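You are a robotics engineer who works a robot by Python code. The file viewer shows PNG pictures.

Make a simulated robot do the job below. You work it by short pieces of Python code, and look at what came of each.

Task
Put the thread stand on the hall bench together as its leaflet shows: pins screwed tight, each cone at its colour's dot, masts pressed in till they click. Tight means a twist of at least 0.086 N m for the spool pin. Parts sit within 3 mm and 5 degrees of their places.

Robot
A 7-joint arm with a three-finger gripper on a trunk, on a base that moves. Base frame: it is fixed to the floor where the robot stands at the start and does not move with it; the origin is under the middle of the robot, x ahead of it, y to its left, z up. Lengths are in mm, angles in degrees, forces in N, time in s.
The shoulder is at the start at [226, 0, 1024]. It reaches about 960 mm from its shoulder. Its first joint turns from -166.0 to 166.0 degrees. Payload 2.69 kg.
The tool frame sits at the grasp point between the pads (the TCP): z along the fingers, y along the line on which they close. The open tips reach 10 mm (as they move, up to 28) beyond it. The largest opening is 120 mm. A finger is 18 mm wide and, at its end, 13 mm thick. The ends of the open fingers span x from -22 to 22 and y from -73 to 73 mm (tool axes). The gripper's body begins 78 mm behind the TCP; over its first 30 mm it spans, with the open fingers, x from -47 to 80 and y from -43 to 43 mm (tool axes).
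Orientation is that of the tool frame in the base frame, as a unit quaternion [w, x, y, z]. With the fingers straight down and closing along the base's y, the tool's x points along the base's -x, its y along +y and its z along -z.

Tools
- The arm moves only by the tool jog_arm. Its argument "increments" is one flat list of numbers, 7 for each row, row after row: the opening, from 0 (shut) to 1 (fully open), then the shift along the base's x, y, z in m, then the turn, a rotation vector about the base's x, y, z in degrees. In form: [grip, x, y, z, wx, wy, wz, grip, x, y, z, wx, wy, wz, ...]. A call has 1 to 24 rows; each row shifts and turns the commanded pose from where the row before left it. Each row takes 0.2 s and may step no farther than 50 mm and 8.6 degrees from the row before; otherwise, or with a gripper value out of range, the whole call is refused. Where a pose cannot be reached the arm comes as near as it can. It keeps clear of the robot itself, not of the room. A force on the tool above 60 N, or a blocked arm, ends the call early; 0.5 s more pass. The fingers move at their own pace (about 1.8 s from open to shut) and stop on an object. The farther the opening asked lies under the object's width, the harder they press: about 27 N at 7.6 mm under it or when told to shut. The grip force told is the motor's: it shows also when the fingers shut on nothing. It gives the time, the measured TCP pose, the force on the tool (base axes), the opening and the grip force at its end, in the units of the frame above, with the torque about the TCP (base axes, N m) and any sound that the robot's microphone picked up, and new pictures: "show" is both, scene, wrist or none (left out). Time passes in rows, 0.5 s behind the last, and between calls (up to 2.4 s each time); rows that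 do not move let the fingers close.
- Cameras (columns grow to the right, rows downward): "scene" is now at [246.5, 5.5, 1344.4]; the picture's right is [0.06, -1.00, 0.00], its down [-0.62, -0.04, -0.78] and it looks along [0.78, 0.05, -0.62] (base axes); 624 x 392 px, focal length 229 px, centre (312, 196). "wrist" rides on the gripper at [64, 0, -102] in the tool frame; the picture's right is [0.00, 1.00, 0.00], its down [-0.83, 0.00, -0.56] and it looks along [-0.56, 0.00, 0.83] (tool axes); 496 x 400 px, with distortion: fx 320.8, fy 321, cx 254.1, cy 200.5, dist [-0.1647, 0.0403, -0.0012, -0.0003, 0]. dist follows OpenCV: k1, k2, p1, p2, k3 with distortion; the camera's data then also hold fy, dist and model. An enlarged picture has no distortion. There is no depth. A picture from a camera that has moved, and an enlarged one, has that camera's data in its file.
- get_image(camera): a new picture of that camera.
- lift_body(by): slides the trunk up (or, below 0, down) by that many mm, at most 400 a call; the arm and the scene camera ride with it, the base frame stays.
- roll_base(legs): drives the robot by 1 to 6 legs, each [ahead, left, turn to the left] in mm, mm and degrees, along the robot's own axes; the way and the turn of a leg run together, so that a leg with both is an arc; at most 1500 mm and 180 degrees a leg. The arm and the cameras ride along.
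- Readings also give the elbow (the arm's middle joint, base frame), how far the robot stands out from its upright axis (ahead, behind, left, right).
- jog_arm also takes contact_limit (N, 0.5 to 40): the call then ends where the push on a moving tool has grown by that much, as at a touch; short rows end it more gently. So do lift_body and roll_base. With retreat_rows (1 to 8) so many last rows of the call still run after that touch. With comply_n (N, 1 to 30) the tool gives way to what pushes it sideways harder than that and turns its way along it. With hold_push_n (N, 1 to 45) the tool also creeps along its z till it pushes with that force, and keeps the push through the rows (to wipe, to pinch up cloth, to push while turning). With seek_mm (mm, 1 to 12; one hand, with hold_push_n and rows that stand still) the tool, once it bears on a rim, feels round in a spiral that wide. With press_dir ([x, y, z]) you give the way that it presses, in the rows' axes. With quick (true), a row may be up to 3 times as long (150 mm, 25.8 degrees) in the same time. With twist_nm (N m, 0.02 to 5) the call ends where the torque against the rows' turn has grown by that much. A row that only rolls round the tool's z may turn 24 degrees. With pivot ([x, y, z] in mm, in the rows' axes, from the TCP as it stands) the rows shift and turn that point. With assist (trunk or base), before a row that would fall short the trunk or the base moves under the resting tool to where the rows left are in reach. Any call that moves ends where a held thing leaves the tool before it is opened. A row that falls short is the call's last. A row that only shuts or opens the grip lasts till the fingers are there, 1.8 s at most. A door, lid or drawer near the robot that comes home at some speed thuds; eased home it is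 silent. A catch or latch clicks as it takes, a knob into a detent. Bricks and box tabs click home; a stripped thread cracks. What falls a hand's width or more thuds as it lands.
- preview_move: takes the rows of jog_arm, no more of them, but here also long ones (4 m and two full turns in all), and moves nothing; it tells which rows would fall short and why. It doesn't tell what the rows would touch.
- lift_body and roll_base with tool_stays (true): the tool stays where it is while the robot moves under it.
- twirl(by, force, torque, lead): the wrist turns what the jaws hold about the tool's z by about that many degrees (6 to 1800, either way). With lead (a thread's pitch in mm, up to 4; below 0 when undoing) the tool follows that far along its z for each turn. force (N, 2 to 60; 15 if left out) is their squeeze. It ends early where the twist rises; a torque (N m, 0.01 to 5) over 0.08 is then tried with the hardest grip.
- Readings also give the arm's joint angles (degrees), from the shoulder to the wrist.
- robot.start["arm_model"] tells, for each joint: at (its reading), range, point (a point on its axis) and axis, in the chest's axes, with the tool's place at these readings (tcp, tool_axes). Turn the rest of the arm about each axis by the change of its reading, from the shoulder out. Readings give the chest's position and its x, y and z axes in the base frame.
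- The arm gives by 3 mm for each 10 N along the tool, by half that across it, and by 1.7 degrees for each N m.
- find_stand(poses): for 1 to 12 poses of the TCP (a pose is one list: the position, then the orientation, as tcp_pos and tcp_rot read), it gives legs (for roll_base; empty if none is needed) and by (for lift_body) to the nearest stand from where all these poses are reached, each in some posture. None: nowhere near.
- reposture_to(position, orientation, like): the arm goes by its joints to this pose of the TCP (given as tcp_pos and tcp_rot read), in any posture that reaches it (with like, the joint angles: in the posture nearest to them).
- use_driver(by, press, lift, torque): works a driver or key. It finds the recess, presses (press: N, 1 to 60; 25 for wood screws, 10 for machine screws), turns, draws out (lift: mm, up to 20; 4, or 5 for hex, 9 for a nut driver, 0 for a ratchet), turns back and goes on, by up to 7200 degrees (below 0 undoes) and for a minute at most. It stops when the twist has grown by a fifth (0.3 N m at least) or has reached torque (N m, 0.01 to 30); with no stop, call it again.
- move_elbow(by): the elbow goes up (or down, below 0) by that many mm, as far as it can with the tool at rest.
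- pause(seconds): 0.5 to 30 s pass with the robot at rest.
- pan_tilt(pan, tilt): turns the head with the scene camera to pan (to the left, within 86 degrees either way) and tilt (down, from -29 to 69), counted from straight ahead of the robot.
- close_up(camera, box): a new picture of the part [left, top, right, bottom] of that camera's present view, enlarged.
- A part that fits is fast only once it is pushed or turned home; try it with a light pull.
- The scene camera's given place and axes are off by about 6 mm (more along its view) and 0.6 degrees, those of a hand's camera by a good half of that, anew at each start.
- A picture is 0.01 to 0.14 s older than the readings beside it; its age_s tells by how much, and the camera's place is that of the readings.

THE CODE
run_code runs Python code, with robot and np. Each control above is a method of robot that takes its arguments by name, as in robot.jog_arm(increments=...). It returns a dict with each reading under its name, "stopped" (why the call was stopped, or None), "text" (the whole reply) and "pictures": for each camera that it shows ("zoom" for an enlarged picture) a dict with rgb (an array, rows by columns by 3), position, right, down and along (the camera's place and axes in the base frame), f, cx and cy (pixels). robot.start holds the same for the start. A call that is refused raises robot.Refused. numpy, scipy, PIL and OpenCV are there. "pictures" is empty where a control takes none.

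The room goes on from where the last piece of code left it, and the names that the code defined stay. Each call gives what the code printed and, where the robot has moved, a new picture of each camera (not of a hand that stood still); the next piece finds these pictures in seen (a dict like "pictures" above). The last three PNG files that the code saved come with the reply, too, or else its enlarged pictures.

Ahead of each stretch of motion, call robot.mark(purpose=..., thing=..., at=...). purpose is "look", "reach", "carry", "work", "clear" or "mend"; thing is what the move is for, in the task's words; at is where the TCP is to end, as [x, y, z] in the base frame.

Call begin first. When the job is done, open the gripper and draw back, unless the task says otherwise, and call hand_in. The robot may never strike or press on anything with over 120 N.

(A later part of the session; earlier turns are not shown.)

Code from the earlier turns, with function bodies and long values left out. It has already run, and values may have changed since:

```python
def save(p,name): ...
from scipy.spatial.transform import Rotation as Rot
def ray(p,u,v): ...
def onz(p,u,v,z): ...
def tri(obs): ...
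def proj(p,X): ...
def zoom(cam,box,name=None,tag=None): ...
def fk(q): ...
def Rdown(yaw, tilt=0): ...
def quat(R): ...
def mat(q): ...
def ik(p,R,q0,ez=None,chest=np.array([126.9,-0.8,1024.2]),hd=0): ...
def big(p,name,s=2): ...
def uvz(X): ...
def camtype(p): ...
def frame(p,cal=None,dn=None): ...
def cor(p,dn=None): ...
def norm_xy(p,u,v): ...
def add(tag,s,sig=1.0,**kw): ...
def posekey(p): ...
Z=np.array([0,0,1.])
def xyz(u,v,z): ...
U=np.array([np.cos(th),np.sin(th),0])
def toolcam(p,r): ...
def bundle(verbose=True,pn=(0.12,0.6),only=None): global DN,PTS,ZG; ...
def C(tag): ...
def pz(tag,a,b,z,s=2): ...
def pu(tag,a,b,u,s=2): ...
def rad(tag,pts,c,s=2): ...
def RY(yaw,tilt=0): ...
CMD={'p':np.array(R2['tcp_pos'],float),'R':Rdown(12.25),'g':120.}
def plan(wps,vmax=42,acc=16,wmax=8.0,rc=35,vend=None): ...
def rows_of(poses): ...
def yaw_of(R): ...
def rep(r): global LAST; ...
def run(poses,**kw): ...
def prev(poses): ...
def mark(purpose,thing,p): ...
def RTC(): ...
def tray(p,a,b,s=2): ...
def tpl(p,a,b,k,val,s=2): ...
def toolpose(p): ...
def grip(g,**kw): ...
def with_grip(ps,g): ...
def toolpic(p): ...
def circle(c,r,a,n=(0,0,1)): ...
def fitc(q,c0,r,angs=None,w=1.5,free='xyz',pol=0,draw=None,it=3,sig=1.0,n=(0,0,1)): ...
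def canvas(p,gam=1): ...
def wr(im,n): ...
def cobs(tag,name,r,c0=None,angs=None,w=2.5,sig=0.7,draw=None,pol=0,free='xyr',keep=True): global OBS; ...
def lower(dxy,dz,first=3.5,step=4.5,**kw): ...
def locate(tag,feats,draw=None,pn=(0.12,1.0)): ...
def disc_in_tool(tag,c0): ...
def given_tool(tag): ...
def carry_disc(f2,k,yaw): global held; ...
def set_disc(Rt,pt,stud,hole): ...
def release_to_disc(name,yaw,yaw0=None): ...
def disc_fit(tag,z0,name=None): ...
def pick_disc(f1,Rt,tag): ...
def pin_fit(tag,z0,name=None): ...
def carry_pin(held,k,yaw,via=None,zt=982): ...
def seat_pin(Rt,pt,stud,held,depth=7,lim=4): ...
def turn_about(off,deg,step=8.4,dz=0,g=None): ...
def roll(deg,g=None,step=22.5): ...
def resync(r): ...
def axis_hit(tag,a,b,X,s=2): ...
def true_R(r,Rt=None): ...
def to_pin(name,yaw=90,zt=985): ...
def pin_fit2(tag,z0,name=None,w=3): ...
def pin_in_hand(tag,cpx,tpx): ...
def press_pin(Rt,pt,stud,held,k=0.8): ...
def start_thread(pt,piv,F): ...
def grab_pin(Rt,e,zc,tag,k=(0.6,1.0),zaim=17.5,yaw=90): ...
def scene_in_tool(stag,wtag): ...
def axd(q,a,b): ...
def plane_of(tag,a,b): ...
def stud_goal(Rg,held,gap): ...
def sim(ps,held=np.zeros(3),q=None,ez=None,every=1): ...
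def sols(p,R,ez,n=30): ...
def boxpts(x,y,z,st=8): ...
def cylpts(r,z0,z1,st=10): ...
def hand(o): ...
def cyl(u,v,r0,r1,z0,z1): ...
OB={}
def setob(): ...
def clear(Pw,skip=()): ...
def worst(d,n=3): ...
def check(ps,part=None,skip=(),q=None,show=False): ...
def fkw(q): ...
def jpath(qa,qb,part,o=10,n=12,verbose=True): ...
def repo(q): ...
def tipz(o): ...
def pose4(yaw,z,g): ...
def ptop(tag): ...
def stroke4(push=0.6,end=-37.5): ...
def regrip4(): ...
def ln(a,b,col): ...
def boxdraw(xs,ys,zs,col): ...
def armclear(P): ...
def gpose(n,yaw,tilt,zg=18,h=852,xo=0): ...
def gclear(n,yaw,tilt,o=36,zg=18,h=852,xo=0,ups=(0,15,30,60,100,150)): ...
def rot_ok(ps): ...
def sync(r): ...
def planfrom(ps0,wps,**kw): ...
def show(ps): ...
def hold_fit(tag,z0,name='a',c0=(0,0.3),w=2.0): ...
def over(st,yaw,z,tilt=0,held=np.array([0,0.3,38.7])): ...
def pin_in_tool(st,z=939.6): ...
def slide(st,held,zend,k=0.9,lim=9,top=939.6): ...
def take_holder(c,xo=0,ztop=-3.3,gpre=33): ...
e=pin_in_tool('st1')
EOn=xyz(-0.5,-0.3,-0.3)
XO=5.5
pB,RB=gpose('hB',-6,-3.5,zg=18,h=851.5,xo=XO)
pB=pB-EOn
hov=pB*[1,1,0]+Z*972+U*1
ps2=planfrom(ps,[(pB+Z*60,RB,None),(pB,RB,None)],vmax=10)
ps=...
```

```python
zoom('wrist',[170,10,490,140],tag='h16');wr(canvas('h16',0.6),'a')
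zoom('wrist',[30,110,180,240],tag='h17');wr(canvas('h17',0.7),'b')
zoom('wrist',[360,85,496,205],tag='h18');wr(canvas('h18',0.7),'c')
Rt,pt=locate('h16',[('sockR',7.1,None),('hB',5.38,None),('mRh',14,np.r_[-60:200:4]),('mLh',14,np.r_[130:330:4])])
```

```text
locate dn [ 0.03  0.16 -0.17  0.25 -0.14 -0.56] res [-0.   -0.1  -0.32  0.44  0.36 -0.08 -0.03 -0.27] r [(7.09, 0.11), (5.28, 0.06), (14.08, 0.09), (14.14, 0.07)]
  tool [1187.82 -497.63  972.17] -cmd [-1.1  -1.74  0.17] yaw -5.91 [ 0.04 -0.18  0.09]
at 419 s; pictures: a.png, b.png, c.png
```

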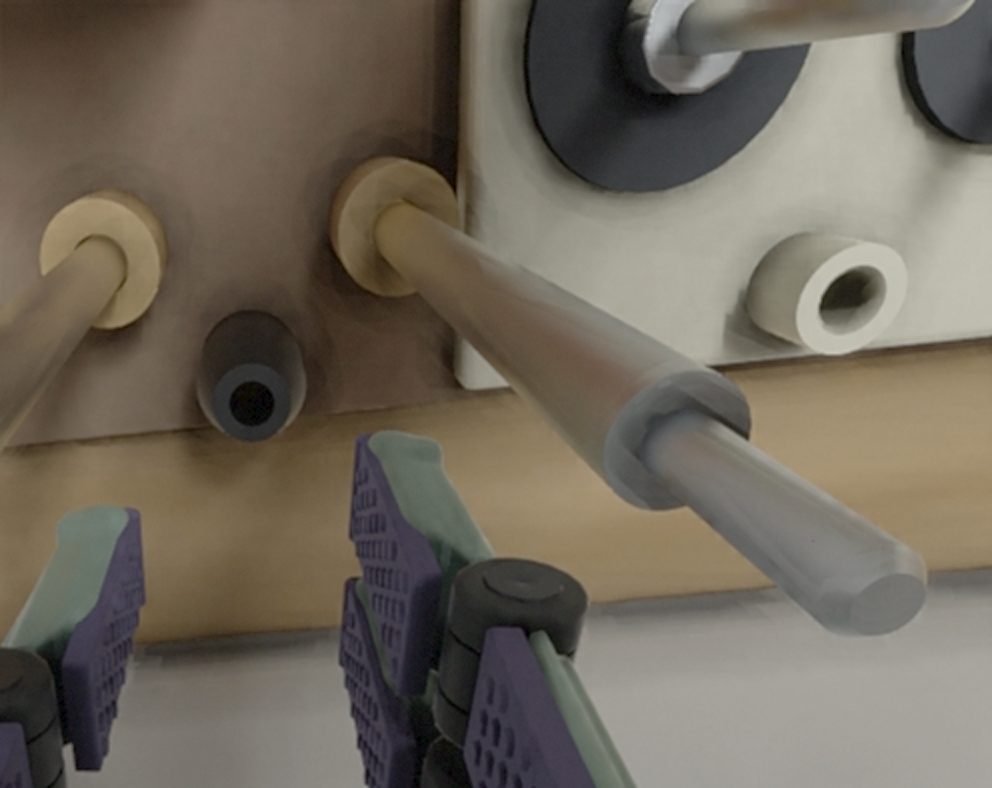

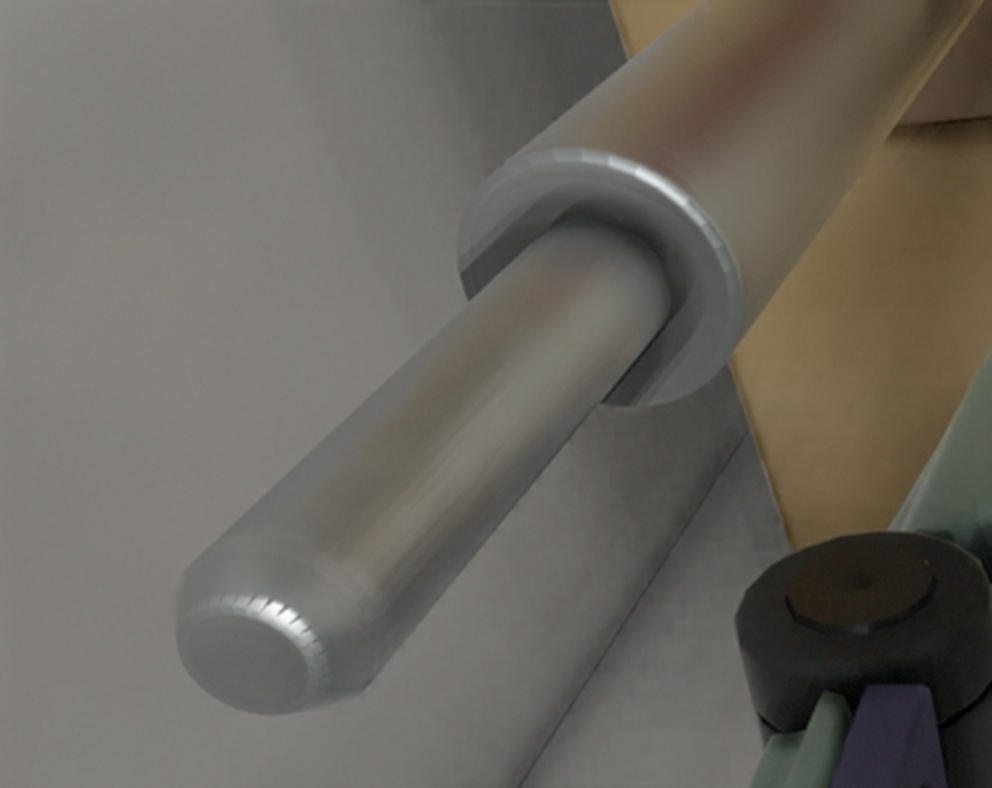

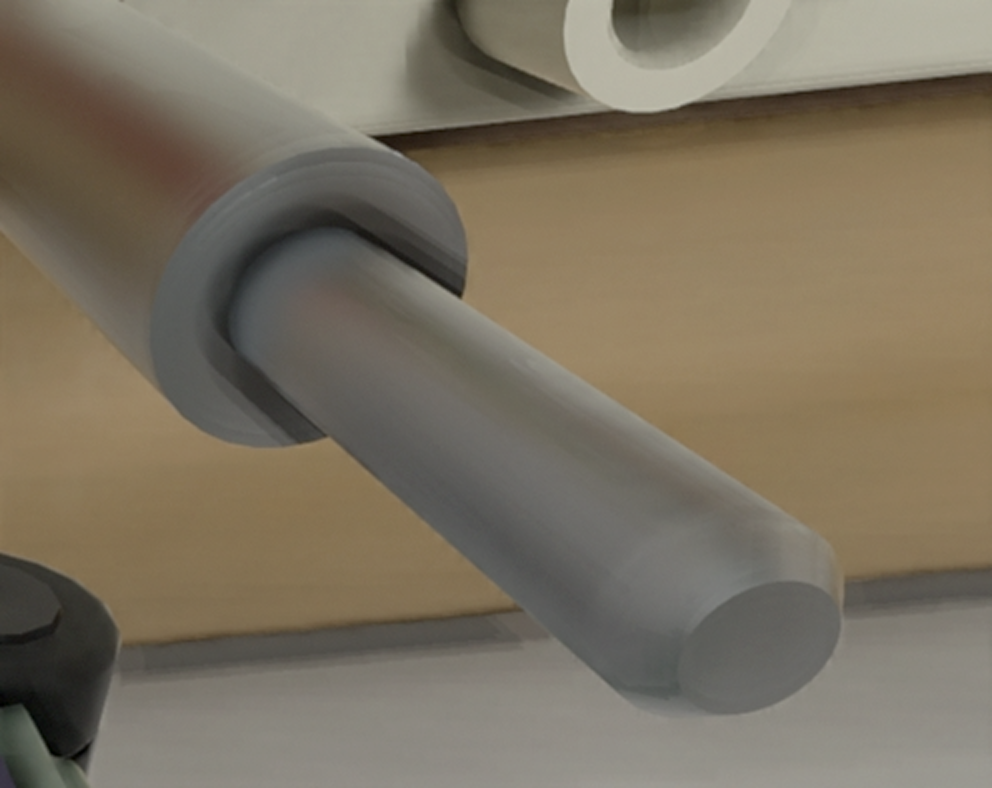

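```python
im=canvas('h18',0.7)
cL=cobs('h18','mLs',6,angs=np.r_[100:340:4],draw=im,w=1.5,sig=2)
cLt=cobs('h18','mLt',1.8,c0=onz(C('h18'),759/2,648/2,1038.9),draw=im,w=0.5,sig=2);wr(im,'c')
im=canvas('h17',0.7)
cR_=cobs('h17','mRs',6,angs=np.r_[60:300:4],draw=im,w=1.5,sig=2)
cRt=cobs('h17','mRt',1.8,c0=onz(C('h17'),248/2,660/2,1038.9),draw=im,w=0.4,sig=2);wr(im,'b')
cobs('h16','sockR',7.1);cobs('h16','hB',5.38);cobs('h16','mRh',14,angs=np.r_[-60:200:4]);cobs('h16','mLh',14,angs=np.r_[130:330:4])
cobs('t6','hB',5.38);cobs('t6','mLh',14,angs=np.r_[60:330:4]);cobs('t5','dotB',9.2);cobs('t5','dotR',9.2)
bundle(only=['mLs','mLt','mRs','mRt','mLh','mRh','hB','hC','sockR','sockL','st3','st4','dotB','cB','cG','cR','cY'])
Rt,pt=toolpose('h16');print(uvz(pt),uvz(pt-CMD['p']),np.degrees(Rot.from_matrix(Rt@CMD['R'].T).as_rotvec()))
```

```text
h18 mLs [1149.   -457.27 1010.75] r 6.03 err 0.02 n 60
   h18 mLt [1149.09 -457.13 1038.9 ] r 2.01 err 0.01 n 72
   h17 mRs [1149.35 -528.28 1010.75] r 5.81 err 0.08 n 55
   h17 mRt [1149.35 -528.19 1038.9 ] r 1.88 err 0.04 n 71
   h16 sockR [1172.31 -355.93  869.48] r 7.10 err 0.11 n 72
   h16 hB [1181.32 -495.25  871.55] r 5.28 err 0.06 n 72
   h16 mRh [1148.79 -527.83  859.96] r 14.16 err 0.09 n 58
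   h16 mLh [1148.65 -457.87  859.97] r 14.13 err 0.07 n 46
   t6 hB [1180.39 -494.77  871.55] r 5.34 err 0.04 n 72
   t6 mLh [1147.75 -457.26  859.97] r 13.97 err 0.06 n 64
   t5 dotB [1071.7  -396.74  845.47] r 9.26 err 0.03 n 72
   t5 dotR [1071.75 -314.85  845.46] r 9.24 err 0.04 n 72
cal {'scene': array([-0.081, -0.049, -0.032, -7.171,  8.164, 16.954]), 'wrist': array([ 0.029,  0.097, -0.08 , -0.536, -1.146, -8.198])} sd [0.072 0.085 0.072 1.015 0.869 0.77  0.069 0.064 0.072 0.318 0.324 0.484]
groups {'bar': 851.1, 'bench': 820.1, 'boss': 868.3, 'cone': 937.7, 'disc': 845.9, 'hold': 871.7, 'mh': 859.7, 'ms': 1011.1, 'mt': 1039.1, 'pc': 843.3, 'peg': 849.7, 'pg': 836.6, 'pin': 919.2, 'plate': 845.3, 'sh1': 29.4, 'sh2': 187.8, 'sh3': 364.1, 'sock': 869.2, 'stud': 858.8} rms 0.400937210639437
cB       uvz [ 895.6 -447.6  937.7] sd [0.6 0.4 0.6]
cG       uvz [ 979.6 -459.6  937.7] sd [0.7 0.4 0.6]
cR       uvz [1065.1 -507.6  937.7] sd [0.7 0.4 0.6]
cY       uvz [ 884.4 -525.8  937.7] sd [0.6 0.4 0.6]
dotB     uvz [1071.8 -396.9  845.3] sd [0.4 0.3 0.5]
hB       uvz [1181.3 -495.5  871.7] sd [0.6 0.4 0.6]
hC       uvz [ 992.8 -558.   871.7] sd [0.7 0.4 0.6]
mLh      uvz [1148.7 -458.   859.7] sd [0.6 0.3 0.7]
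mLs      uvz [1148.8 -457.8 1011.1] sd [0.5 0.3 0.5]
mLt      uvz [1148.9 -457.7 1039.1] sd [0.5 0.4 0.5]
mRh      uvz [1148.7 -527.9  859.7] sd [0.6 0.5 0.7]
mRs      uvz [1148.9 -528.1 1011.1] sd [0.6 0.4 0.5]
mRt      uvz [1148.9 -527.9 1039.1] sd [0.6 0.4 0.5]
sockL    uvz [1172.9 -192.3  869.2] sd [0.5 0.4 0.6]
sockR    uvz [1172.6 -356.1  869.2] sd [0.5 0.3 0.6]
st3      uvz [1116.2 -315.   858.8] sd [0.4 0.4 0.5]
st4      uvz [1115.9 -397.   858.8] sd [0.5 0.3 0.5]
[1187.836 -497.968  971.819] [-1.085 -2.081 -0.181] [ 0.073 -0.182 -0.1  ]
at 419 s; pictures: c.png, b.png
```

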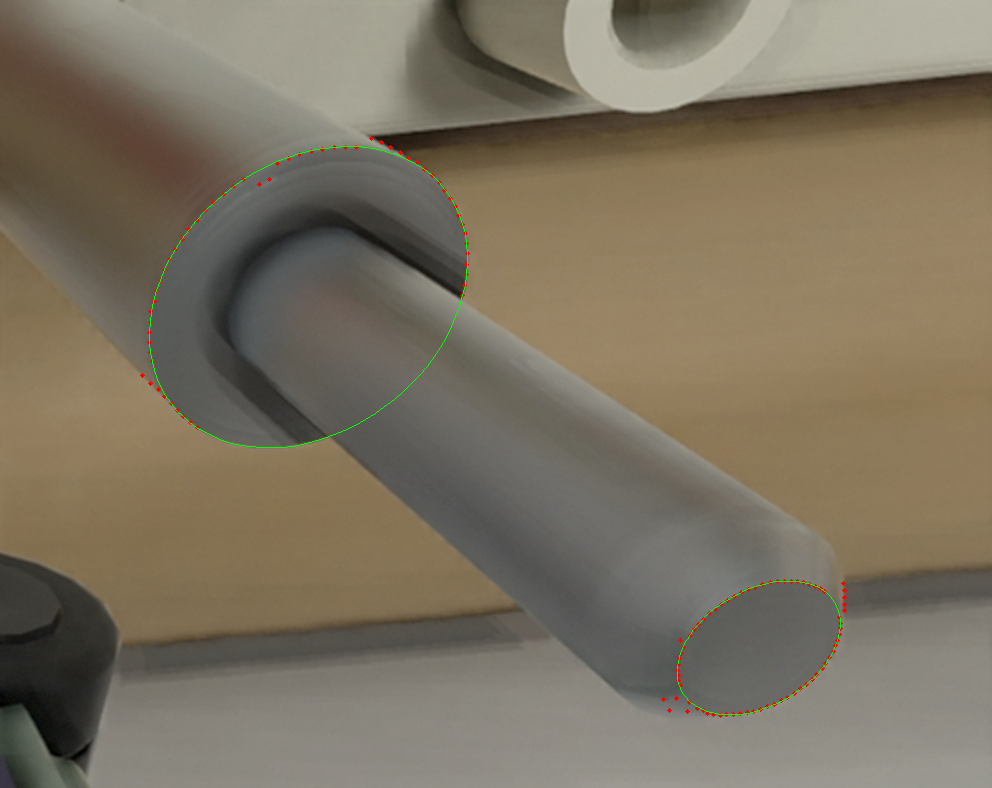

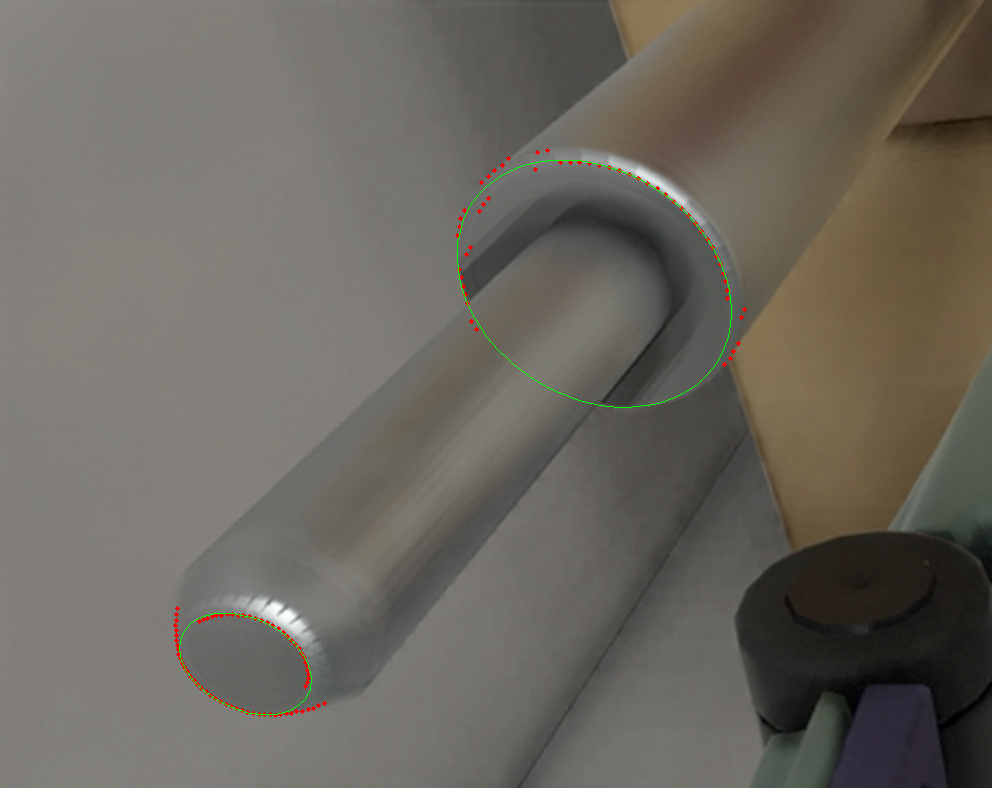

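```python
for n,k in (('mL','mLs'),('mR','mRs')): OB[n]=cyl(*uvz(PTS[k])[:2],6,6,827,1039.5)
for n in ('mLh','mRh'): OB[n]=cyl(*uvz(PTS[n])[:2],14,14,827,860)
OB['hB']=cyl(*uvz(PTS['hB'])[:2],14,12,827,871.7)
EB=xyz(-0.9,-1.5,0)
pB,RB=gpose('hB',-6,-3.5,zg=18,h=851.0,xo=XO);pB=pB-EB
p0=CMD['p'].copy();n=18;ps=[]
for k in range(1,n+1):
    t=min(1,k/6);ps.append(((p0+(pB-p0)*t)*[1,1,0]+Z*(p0[2]+(pB[2]+15-p0[2])*k/n),RY(-6,-2-1.5*t),35))
check([(p_+EB,R_,g_) for p_,R_,g_ in ps],skip=('hB',))
r=run(ps,contact_limit=6)
zoom('wrist',[0,0,496,400],tag='h19');wr(canvas('h19',0.7),'b')
zoom('wrist',[196,70,316,200],tag='h20');c=hold_fit('h20',12.3,c0=(5,0.3),w=2.5)
```

```text
hand mLh:5 mR:7 mRh:11 mL:13 | part  | arm mL:27 back:39 | elbow min 1076 err 0.0 q [ -0.  98.  90.  40.  82.  99. 145.]
t 423.0 stop: None | uvz [1188.  -497.8  884.5] cmd [1188.7 -495.   883.6] yaw -6.3 dR [-0.1 -0.3 -0.3] | F [-0.3 -0.1  0.5] M [ 0.005 -0.022  0.02 ] open 35.4 ff 0.1 
   q [-0.8, 98.4, 90.1, 41.0, 82.3, 98.9, 145.1] elbow [ 907. -293. 1075.]
   >> joints allow a turn about the tool's z of: [20.0, -320.0] | stops so far: 1, the hardest at 64 N
  hole (array([ 6.325, -0.428, 12.3  ]), 5.3, 0.06892970410017618, 72) 
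  rim (array([ 5.685, -0.447, 13.242]), 9.35, 0.02027984812829775, 54) 
  hole r (array([ 6.496, -0.431, 12.3  ]), np.float64(5.441428728905259), 0.04704202209927377, 72)
at 423 s; pictures: scene, wrist, b.png, a.png
```

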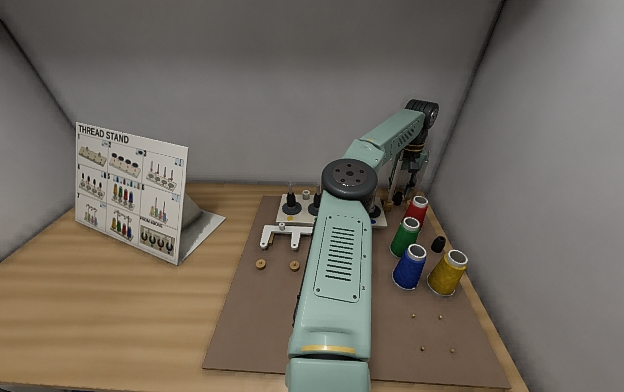

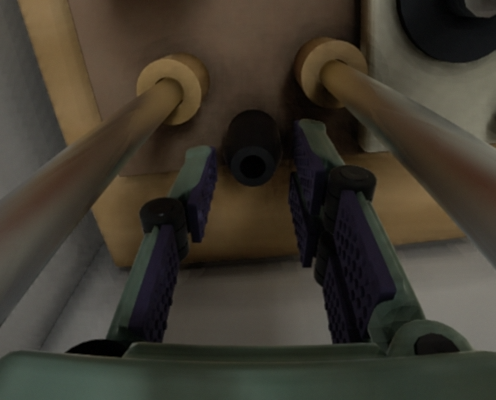

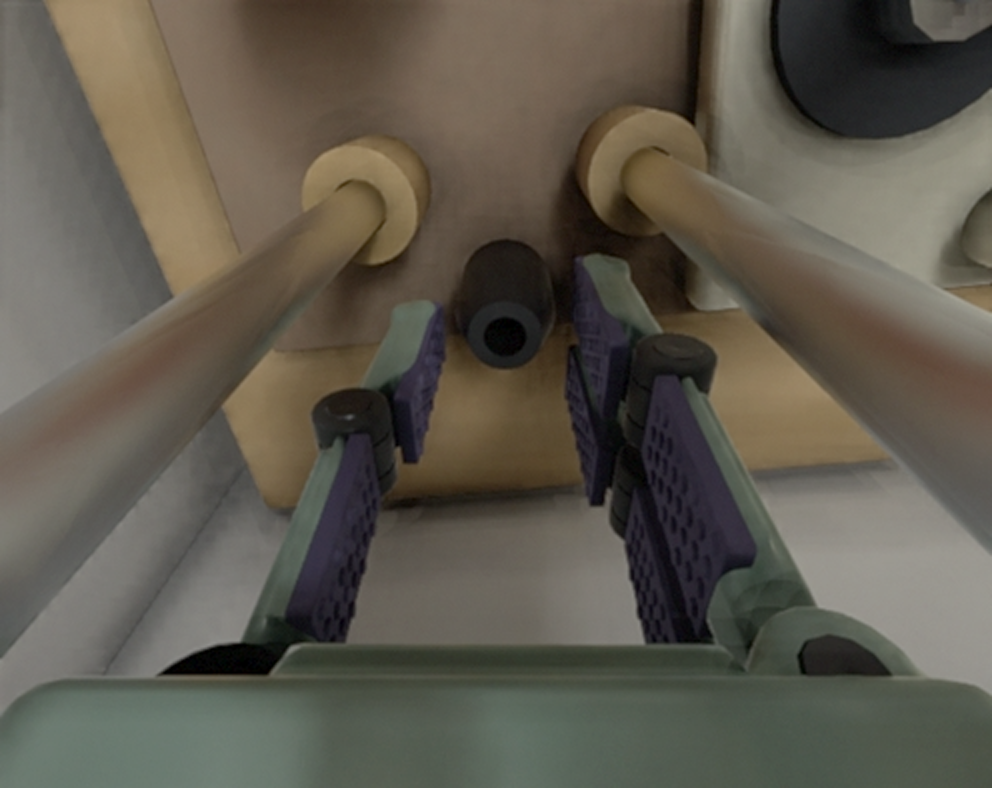

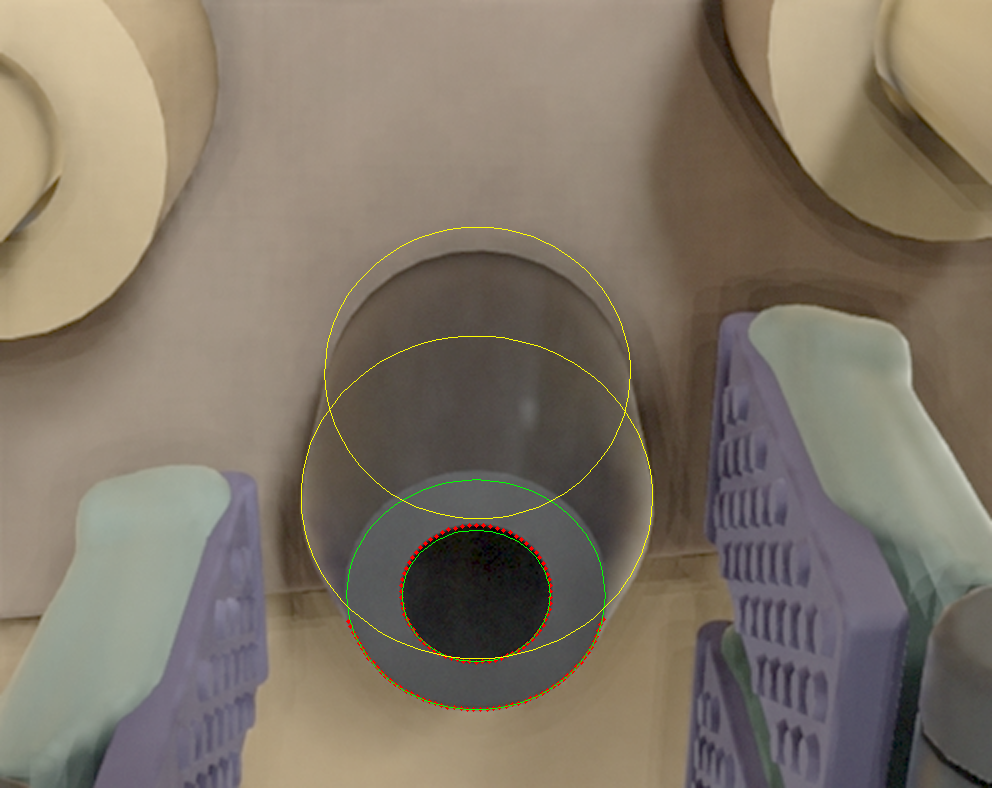

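```python
g0=CMD['p']+CMD['R']@np.array([-0.2,-0.7,0])-Z*15.6
mark('reach','black holder',g0);p0=CMD['p'].copy();d=g0-p0
r=run([(p0+d*k/4,CMD['R'],35 if k<3 else 33) for k in (1,2,3,4)]+[(g0,CMD['R'],33),(g0,CMD['R'],20)],contact_limit=8)
assert 25<r['opening']<29 and not r['stopped']
nB=RB.T@(-Z)
zoom('wrist',[196,80,316,210],tag='h21')
def hold_fit2(tag,z0,c0,n,name='a'):
    """top circle and bottom arc of a held holder whose axis is about n (tool axes)"""
    im=canvas(tag,0.5);q=toolpic(tag);n=np.array(n,float)
    t=fitc(q,[c0[0],c0[1],z0],5.37,w=2,free='xy',it=5,draw=im,n=n)
    rim=fitc(q,t[0],9.29,np.r_[100:260:3],w=1.0,free='xyz',it=4,n=n)
    b=fitc(q,t[0]+n*42,13.8,np.r_[-65:65:3],w=1.5,free='xy',it=5,draw=im,n=n)
    ax=(b[0]-t[0])/np.linalg.norm(b[0]-t[0]);print('  top',t,'\n  rim',rim,'\n  bottom',b,'lean',np.degrees(ax[:2]).round(2))
    wr(im,name);return t[0],b[0],ax
tp,bt,ax=hold_fit2('h21',-3.1,(7,0),nB)
```

```text
t 425.5 stop: None | uvz [1188.1 -497.6  869.7] cmd [1188.8 -495.7  868. ] yaw -6.3 dR [-0.3 -0.2 -0.3] | F [-0.5 -1.2 -0.7] M [ 0.027 -0.016 -0.04 ] open 27.5 ff 25.9 
   q [-1.1, 97.3, 90.5, 41.9, 82.7, 97.8, 144.7] elbow [ 912. -287. 1069.]
   >> mean force: [0.05, -0.06, 0.09] | joints allow a turn about the tool's z of: [20.0, -320.0] | stops so far: 1, the hardest at 64 N
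  top (array([ 7.729, -0.059, -3.1  ]), 5.37, 0.03289365394002575, 72) 
  rim (array([ 7.675, -0.051, -2.947]), 9.29, 0.014042130611477965, 54) 
  bottom (array([ 5.084,  0.064, 38.822]), 13.8, 0.02745438404498124, 44) lean [-3.61  0.17]
at 426 s; pictures: scene, wrist, a.png
```

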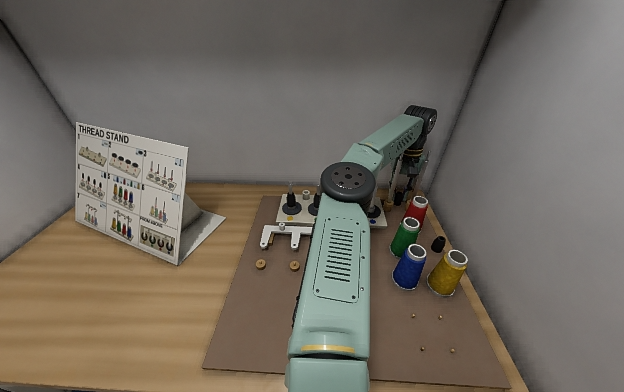

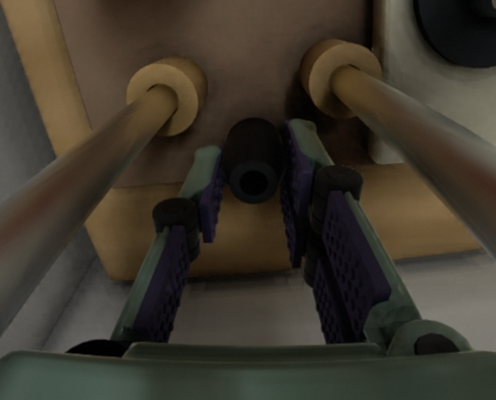

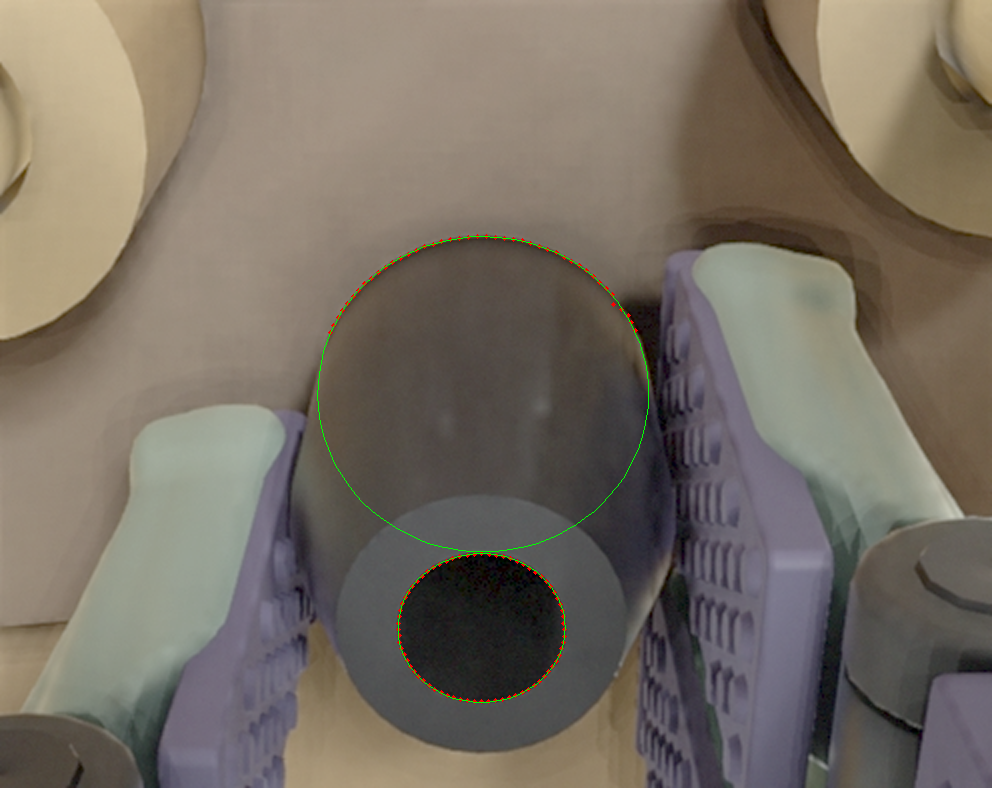

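```python
HPB=cylpts(13.8,-3.4,38.9)+[6.4,0,0]
EOn=xyz(-0.5,-0.3,0)
p4,R4=over('st4',-6,944.5,tilt=-3.5,held=bt)
g0=CMD['p'].copy()
ps=plan([(g0+Z*50+U*2,None,None),(g0*[1,1,0]+Z*982+U*3,RY(-6,-2),None),(xyz(1192,-425,988),RY(-4,-2),None),(xyz(1160,-392,992),RY(-6,-3.5),None),(p4+Z*8,R4,None),(p4,R4,None)],vmax=30,acc=10,rc=[20,16,25,20,8]);show(ps)
check(ps,HPB,skip=('hB','mat','bench'));prev(ps)
check(ps+[(p4-Z*z_,R4,35) for z_ in (20,40,60,81)],None,skip=('hB','mat','bench','st4','mLh','mRh','mR'))
```

```text
[1189, -496, 873] y-6 g20; [1190, -496, 887] y-6 g20; [1190, -496, 909] y-6 g20; [1191, -496, 937] y-6 g20; [1192, -496, 964] y-6 g20; [1192, -485, 982] y-6 g20; [1192, -458, 985] y-5 g20; [1190, -431, 988] y-4 g20; [1177, -409, 990] y-5 g20; [1155, -395, 992] y-6 g20; [1134, -396, 991] y-6 g20; [1124, -398, 988] y-6 g20; [1124, -398, 983] y-6 g20;
  hand mLh:7 mR:9 mL:12 mRh:13 | part st4:9 mL:16 mRh:18 | arm mL:15 back:36 | elbow min 1069 err 0.0 q [-23. 107.  82.  69.  75. 105. 136.]
preview: 13 rows; every row is in reach
  hand mL:8 sockR:17 plate:27 st3:36 | part  | arm mL:15 back:36 | elbow min 1069 err 0.0 q [-25. 100.  86.  75.  78.  99. 134.]
at 426 s; pictures: scene, wrist
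```

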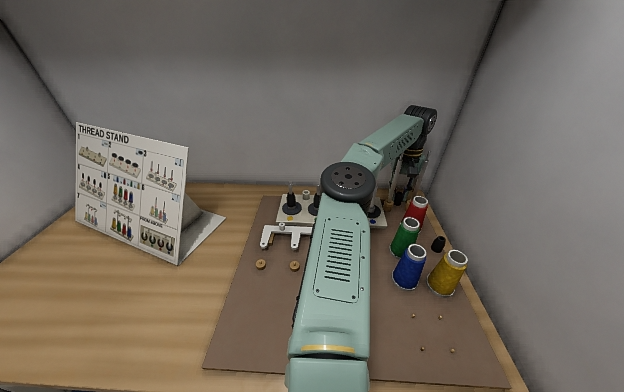

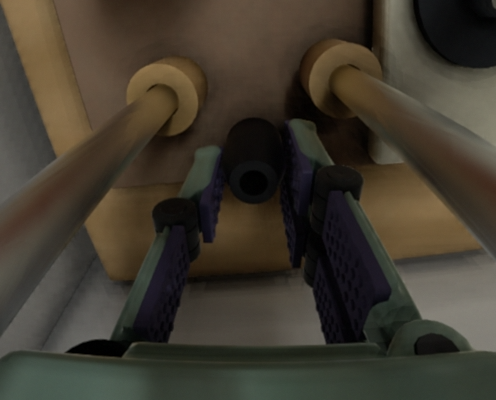

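```python
p4,R4=over('st4',15,944.5,tilt=-3.5,held=bt)
ps=plan([(g0+Z*50+U*2,None,None),(g0*[1,1,0]+Z*984+U*3,RY(-6,-2),None),(xyz(1193,-425,989),RY(-4,-2),None),(xyz(1160,-388,992),RY(8,-3.5),None),(p4+Z*8,R4,None),(p4,R4,None)],vmax=30,acc=10,rc=[20,16,25,20,8]);show(ps)
check(ps,HPB,skip=('hB','mat','bench'))
check(ps+[(p4-Z*z_,R4,35) for z_ in (20,40,60,81)],None,skip=('hB','mat','bench','st4','mLh','mRh','mR'))
mark('carry','black holder',p4-Z*81)
r=run(ps);del OB['hB']
zoom('wrist',[0,0,496,260],tag='h22');wr(canvas('h22',0.7),'b')
zoom('wrist',[196,80,316,210],tag='h23');tp,bt,ax=hold_fit2('h23',-3.1,(7.7,0),nB)
```

```text
[1189, -496, 873] y-6 g20; [1190, -496, 887] y-6 g20; [1190, -496, 910] y-6 g20; [1191, -496, 938] y-6 g20; [1192, -496, 967] y-6 g20; [1192, -485, 984] y-6 g20; [1192, -457, 987] y-5 g20; [1190, -430, 989] y-4 g20; [1177, -407, 990] y2 g20; [1156, -392, 992] y9 g20; [1135, -393, 991] y13 g20; [1124, -395, 988] y15 g20; [1124, -395, 983] y15 g20;
  hand mLh:7 mR:9 mL:12 mRh:13 | part st4:9 mL:16 mRh:18 | arm mL:15 back:36 | elbow min 1069 err 0.0 q [-24. 107.  83.  70.  73. 104. 116.]
  hand mL:12 sockR:26 plate:27 st3:34 | part  | arm mL:15 back:36 | elbow min 1069 err 0.0 q [-26. 101.  87.  76.  77.  97. 114.]
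t 428.5 stop: None | uvz [1123.  -395.7  982.3] cmd [1123.6 -394.9  982.9] yaw 14.7 dR [ 0.2 -0.  -0.3] | F [-0.5  0.2  0. ] M [ 0.029 -0.007 -0.04 ] open 27.5 ff 26.0 
   q [-24.0, 106.8, 82.5, 70.1, 73.3, 104.1, 115.4] elbow [ 881. -152. 1133.]
   >> joints allow a turn about the tool's z of: [50.0, -290.0] | stops so far: 1, the hardest at 64 N
  top (array([ 7.779, -0.1  , -3.1  ]), 5.37, 0.029114641009412523, 72) 
  rim (array([ 7.847, -0.09 , -3.121]), 9.29, 0.020904944156439065, 54) 
  bottom (array([ 5.148,  0.028, 38.822]), 13.8, 0.06275558998200115, 44) lean [-3.59  0.17]
at 428 s; pictures: scene, wrist, b.png, a.png
```

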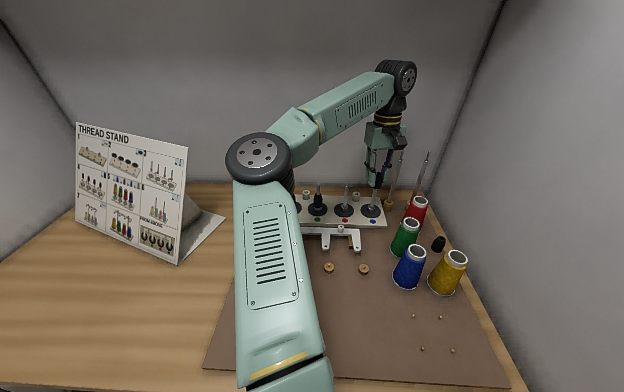

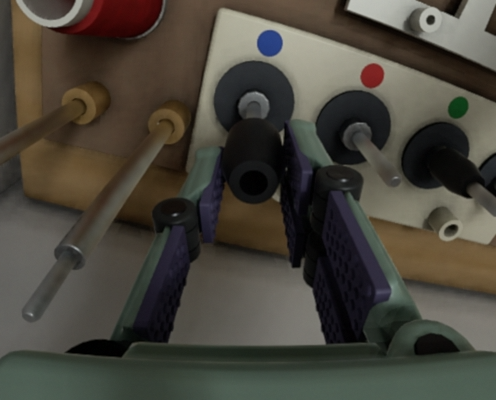

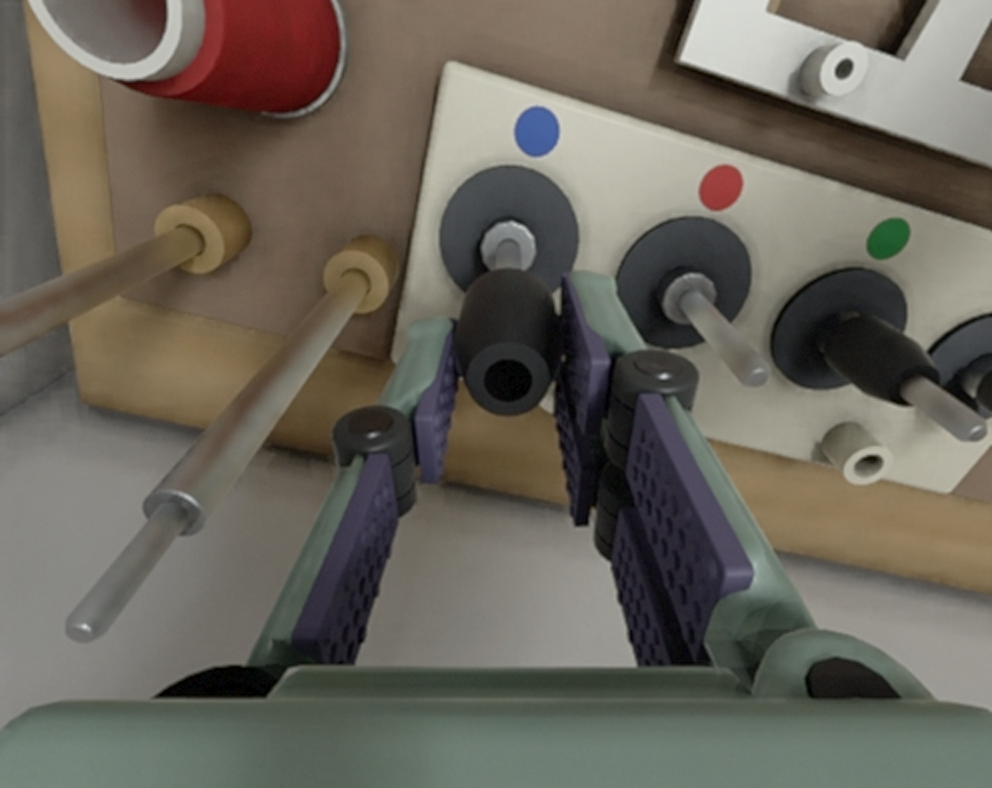

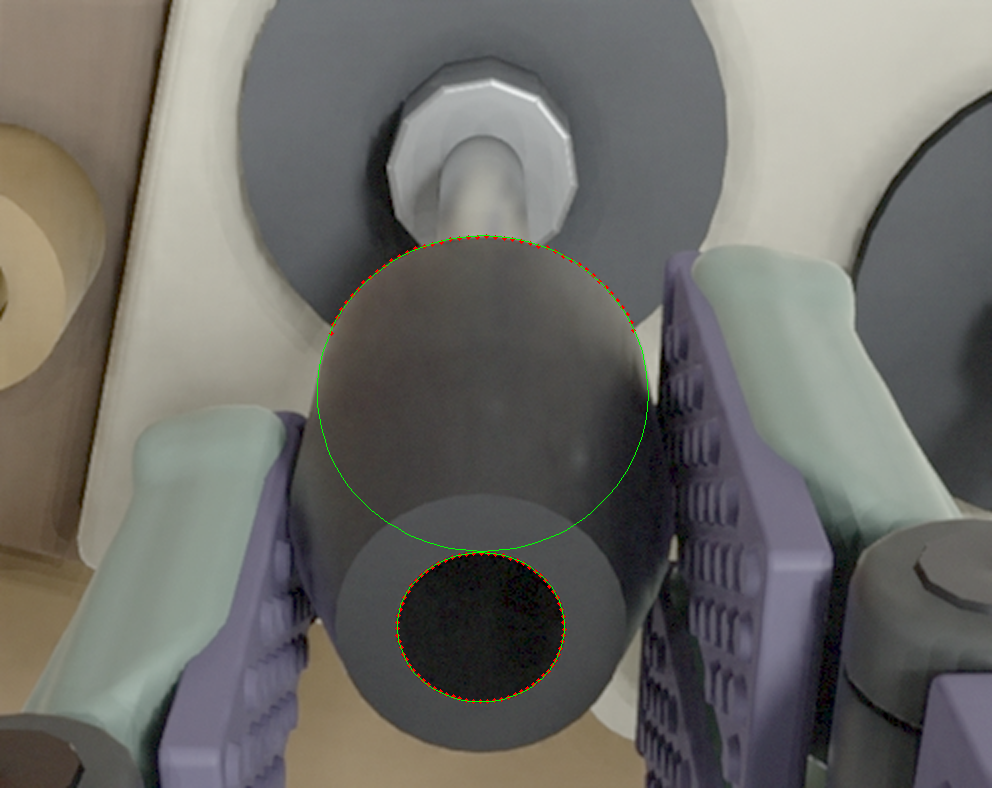

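```python
Rt,pt=locate('h22',[('dotB',9.2,None),('dotR',9.2,None),('dotG',9.2,None),('bossR',2.8,None),('mRh',14,np.r_[60:290:4])])
def slide2(st,held,drop,k=0.9,lim=9,top=939.6):
    """held: bottom centre of the part in tool axes; drop: how far under the pin top it is to end"""
    e=PTS[st]*[1,1,0]+Z*top-(pt+Rt@held);d=e*[k,k,0];gap=-e[2];print('corr',uvz(d).round(2),'gap %.1f'%gap)
    assert np.linalg.norm(d)<4 and 2<gap<12
    p0=CMD['p'].copy();zs=[p0[2]-0.35*gap,p0[2]-0.8*gap];zend=p0[2]-gap-drop
    zs+=list(np.linspace(zs[-1],zend,int(np.ceil((zs[-1]-zend)/5))+1)[1:])
    return run([((p0+d)*[1,1,0]+Z*z,CMD['R'],CMD['g']) for z in zs],contact_limit=lim)
print('axis',uvz(Rt@ax))
r=slide2('st4',bt,75.8)
zoom('wrist',[100,20,420,278],tag='h24');wr(canvas('h24',0.6),'a')
```

```text
locate dn [-0.   -0.06 -0.02  0.49 -0.28 -0.73] res [ 0.19 -0.18  0.18 -0.11  0.21 -0.09 -0.41  0.32 -0.16  0.04] r [(8.97, 0.11), (8.9, 0.16), (8.89, 0.15), (2.72, 0.13), (14.26, 0.15)]
  tool [1122.08 -395.69  983.24] -cmd [-1.48 -0.82  0.3 ] yaw 14.97 [ 0.1  -0.17 -0.03]
axis [ 0.004  0.004 -1.   ]
corr [ 0.82  0.47 -0.  ] gap 5.2
t 432.4 stop: None | uvz [1123.8 -397.1  904.1] cmd [1124.4 -394.4  902. ] yaw 14.7 dR [ 0.1 -0.2 -0.3] | F [-0.2 -0.1  3.8] M [-0.061  0.003  0.   ] open 27.5 ff 26.4 
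   q [-26.0, 100.8, 86.2, 75.9, 77.2, 97.7, 113.7] elbow [ 888. -136. 1093.]
   >> joints allow a turn about the tool's z of: [60.0, -290.0] | stops so far: 1, the hardest at 64 N
at 432 s; pictures: scene, wrist, a.png
```

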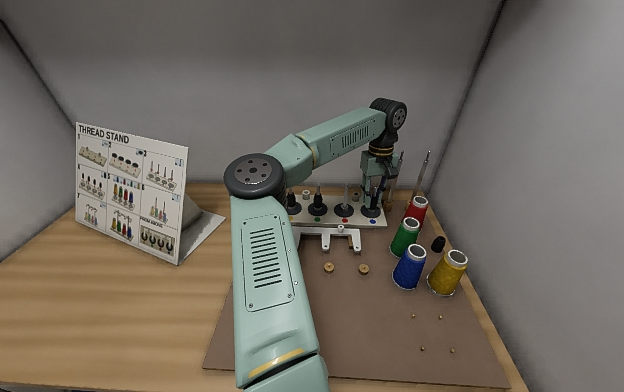

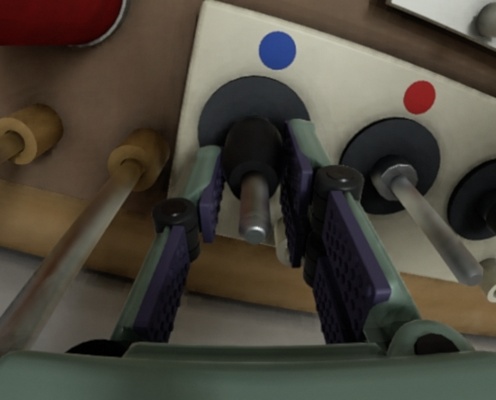

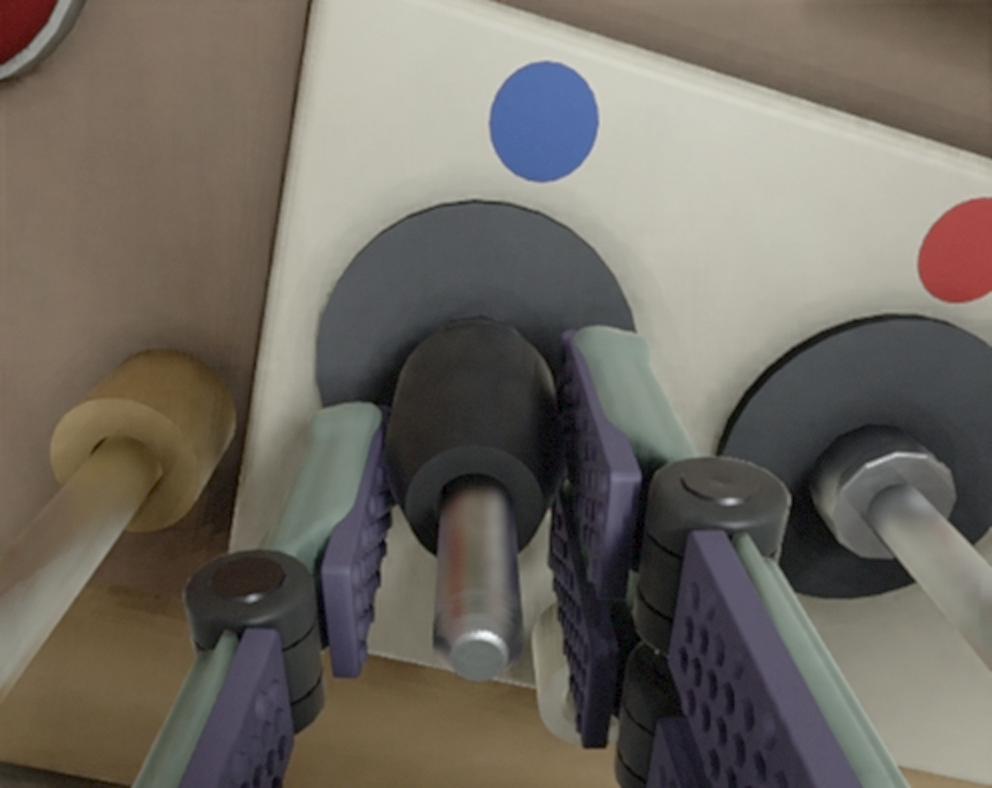

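```python
OB['k4']=cyl(1115.9,-397,14,12,863,905.6);OB['hC']=cyl(992.8,-558,14,12,827,871.7)
for n in ('cB','cG','cR','cY'): OB[n]=cyl(*uvz(PTS[n])[:2],29,19,827,938)
EOn=xyz(-0.7,-0.7,0)
pC,RC=gpose('hC',22,0,zg=18,h=850.4);pC=pC-EOn
ps=planfrom(grip(37),[(CMD['p']*[1,1,0]+Z*992-U*6,None,None),(xyz(1060,-455,994),RY(18,-1),42),(pC*[1,1,0]+Z*988,RC,42),(pC,RC,42)],vmax=42,acc=13,rc=[18,40,22]);show(ps)
check(ps,skip=('hC','k4'));prev(ps)
mark('clear','black holder',CMD['p']+Z*80);mark('reach','black holder',pC)
```

```text
[1124, -394, 902] y15 g37; [1124, -394, 910] y15 g37; [1122, -394, 930] y15 g37; [1120, -394, 964] y15 g37; [1109, -404, 992] y15 g38; [1080, -434, 993] y17 g40; [1054, -466, 993] y18 g42; [1030, -501, 991] y20 g42; [1008, -536, 989] y21 g42; [994, -557, 972] y22 g42; [994, -558, 930] y22 g42; [994, -558, 897] y22 g42; [994, -558, 876] y22 g42; [994, -558, 868] y22 g42;
  hand mat:11 st4:12 mL:17 bench:21 | part  | arm wall:40 mL:71 | elbow min 1092 err 0.0 q [-14. 103.  90.  94.  77.  89.  77.]
preview: 14 rows; every row is in reach
at 432 s; pictures: scene, wrist
```

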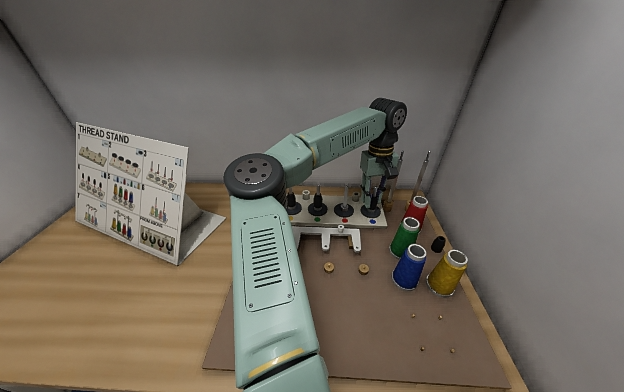

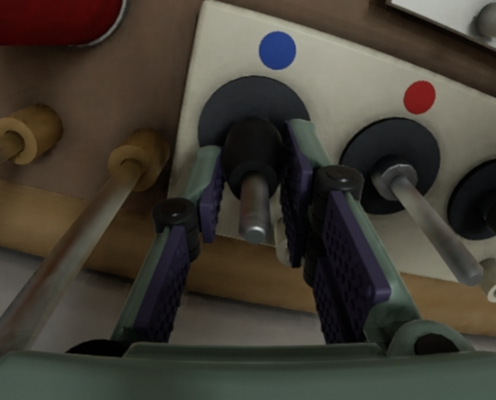

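```python
r=run(ps)
zoom('wrist',[0,0,496,400],tag='h25');wr(canvas('h25',0.7),'b')
zoom('wrist',[196,100,316,230],tag='h26');c=hold_fit('h26',-3.3,w=3)
```

```text
t 436.1 stop: None | uvz [ 994.2 -561.1  868.3] cmd [ 993.6 -557.6  868.4] yaw 21.7 dR [-0.2 -0.3 -0.3] | F [ 0.3  0.4 -1.2] M [-0.002 -0.01  -0.02 ] open 41.8 ff 0.1 
   q [-13.8, 103.6, 90.5, 94.3, 76.6, 88.4, 77.4] elbow [ 904. -211. 1107.]
   >> joints allow a turn about the tool's z of: [90.0, -250.0] | stops so far: 1, the hardest at 64 N
  hole (array([ 0.431,  2.409, -3.3  ]), 5.3, 0.08528664978621014, 72) 
  rim (array([ 0.769,  2.434, -3.645]), 9.35, 0.014826638721302743, 54) 
  hole r (array([ 0.425,  2.447, -3.3  ]), np.float64(5.397088480484557), 0.01853108201639042, 72)
at 436 s; pictures: scene, wrist, b.png, a.png
```

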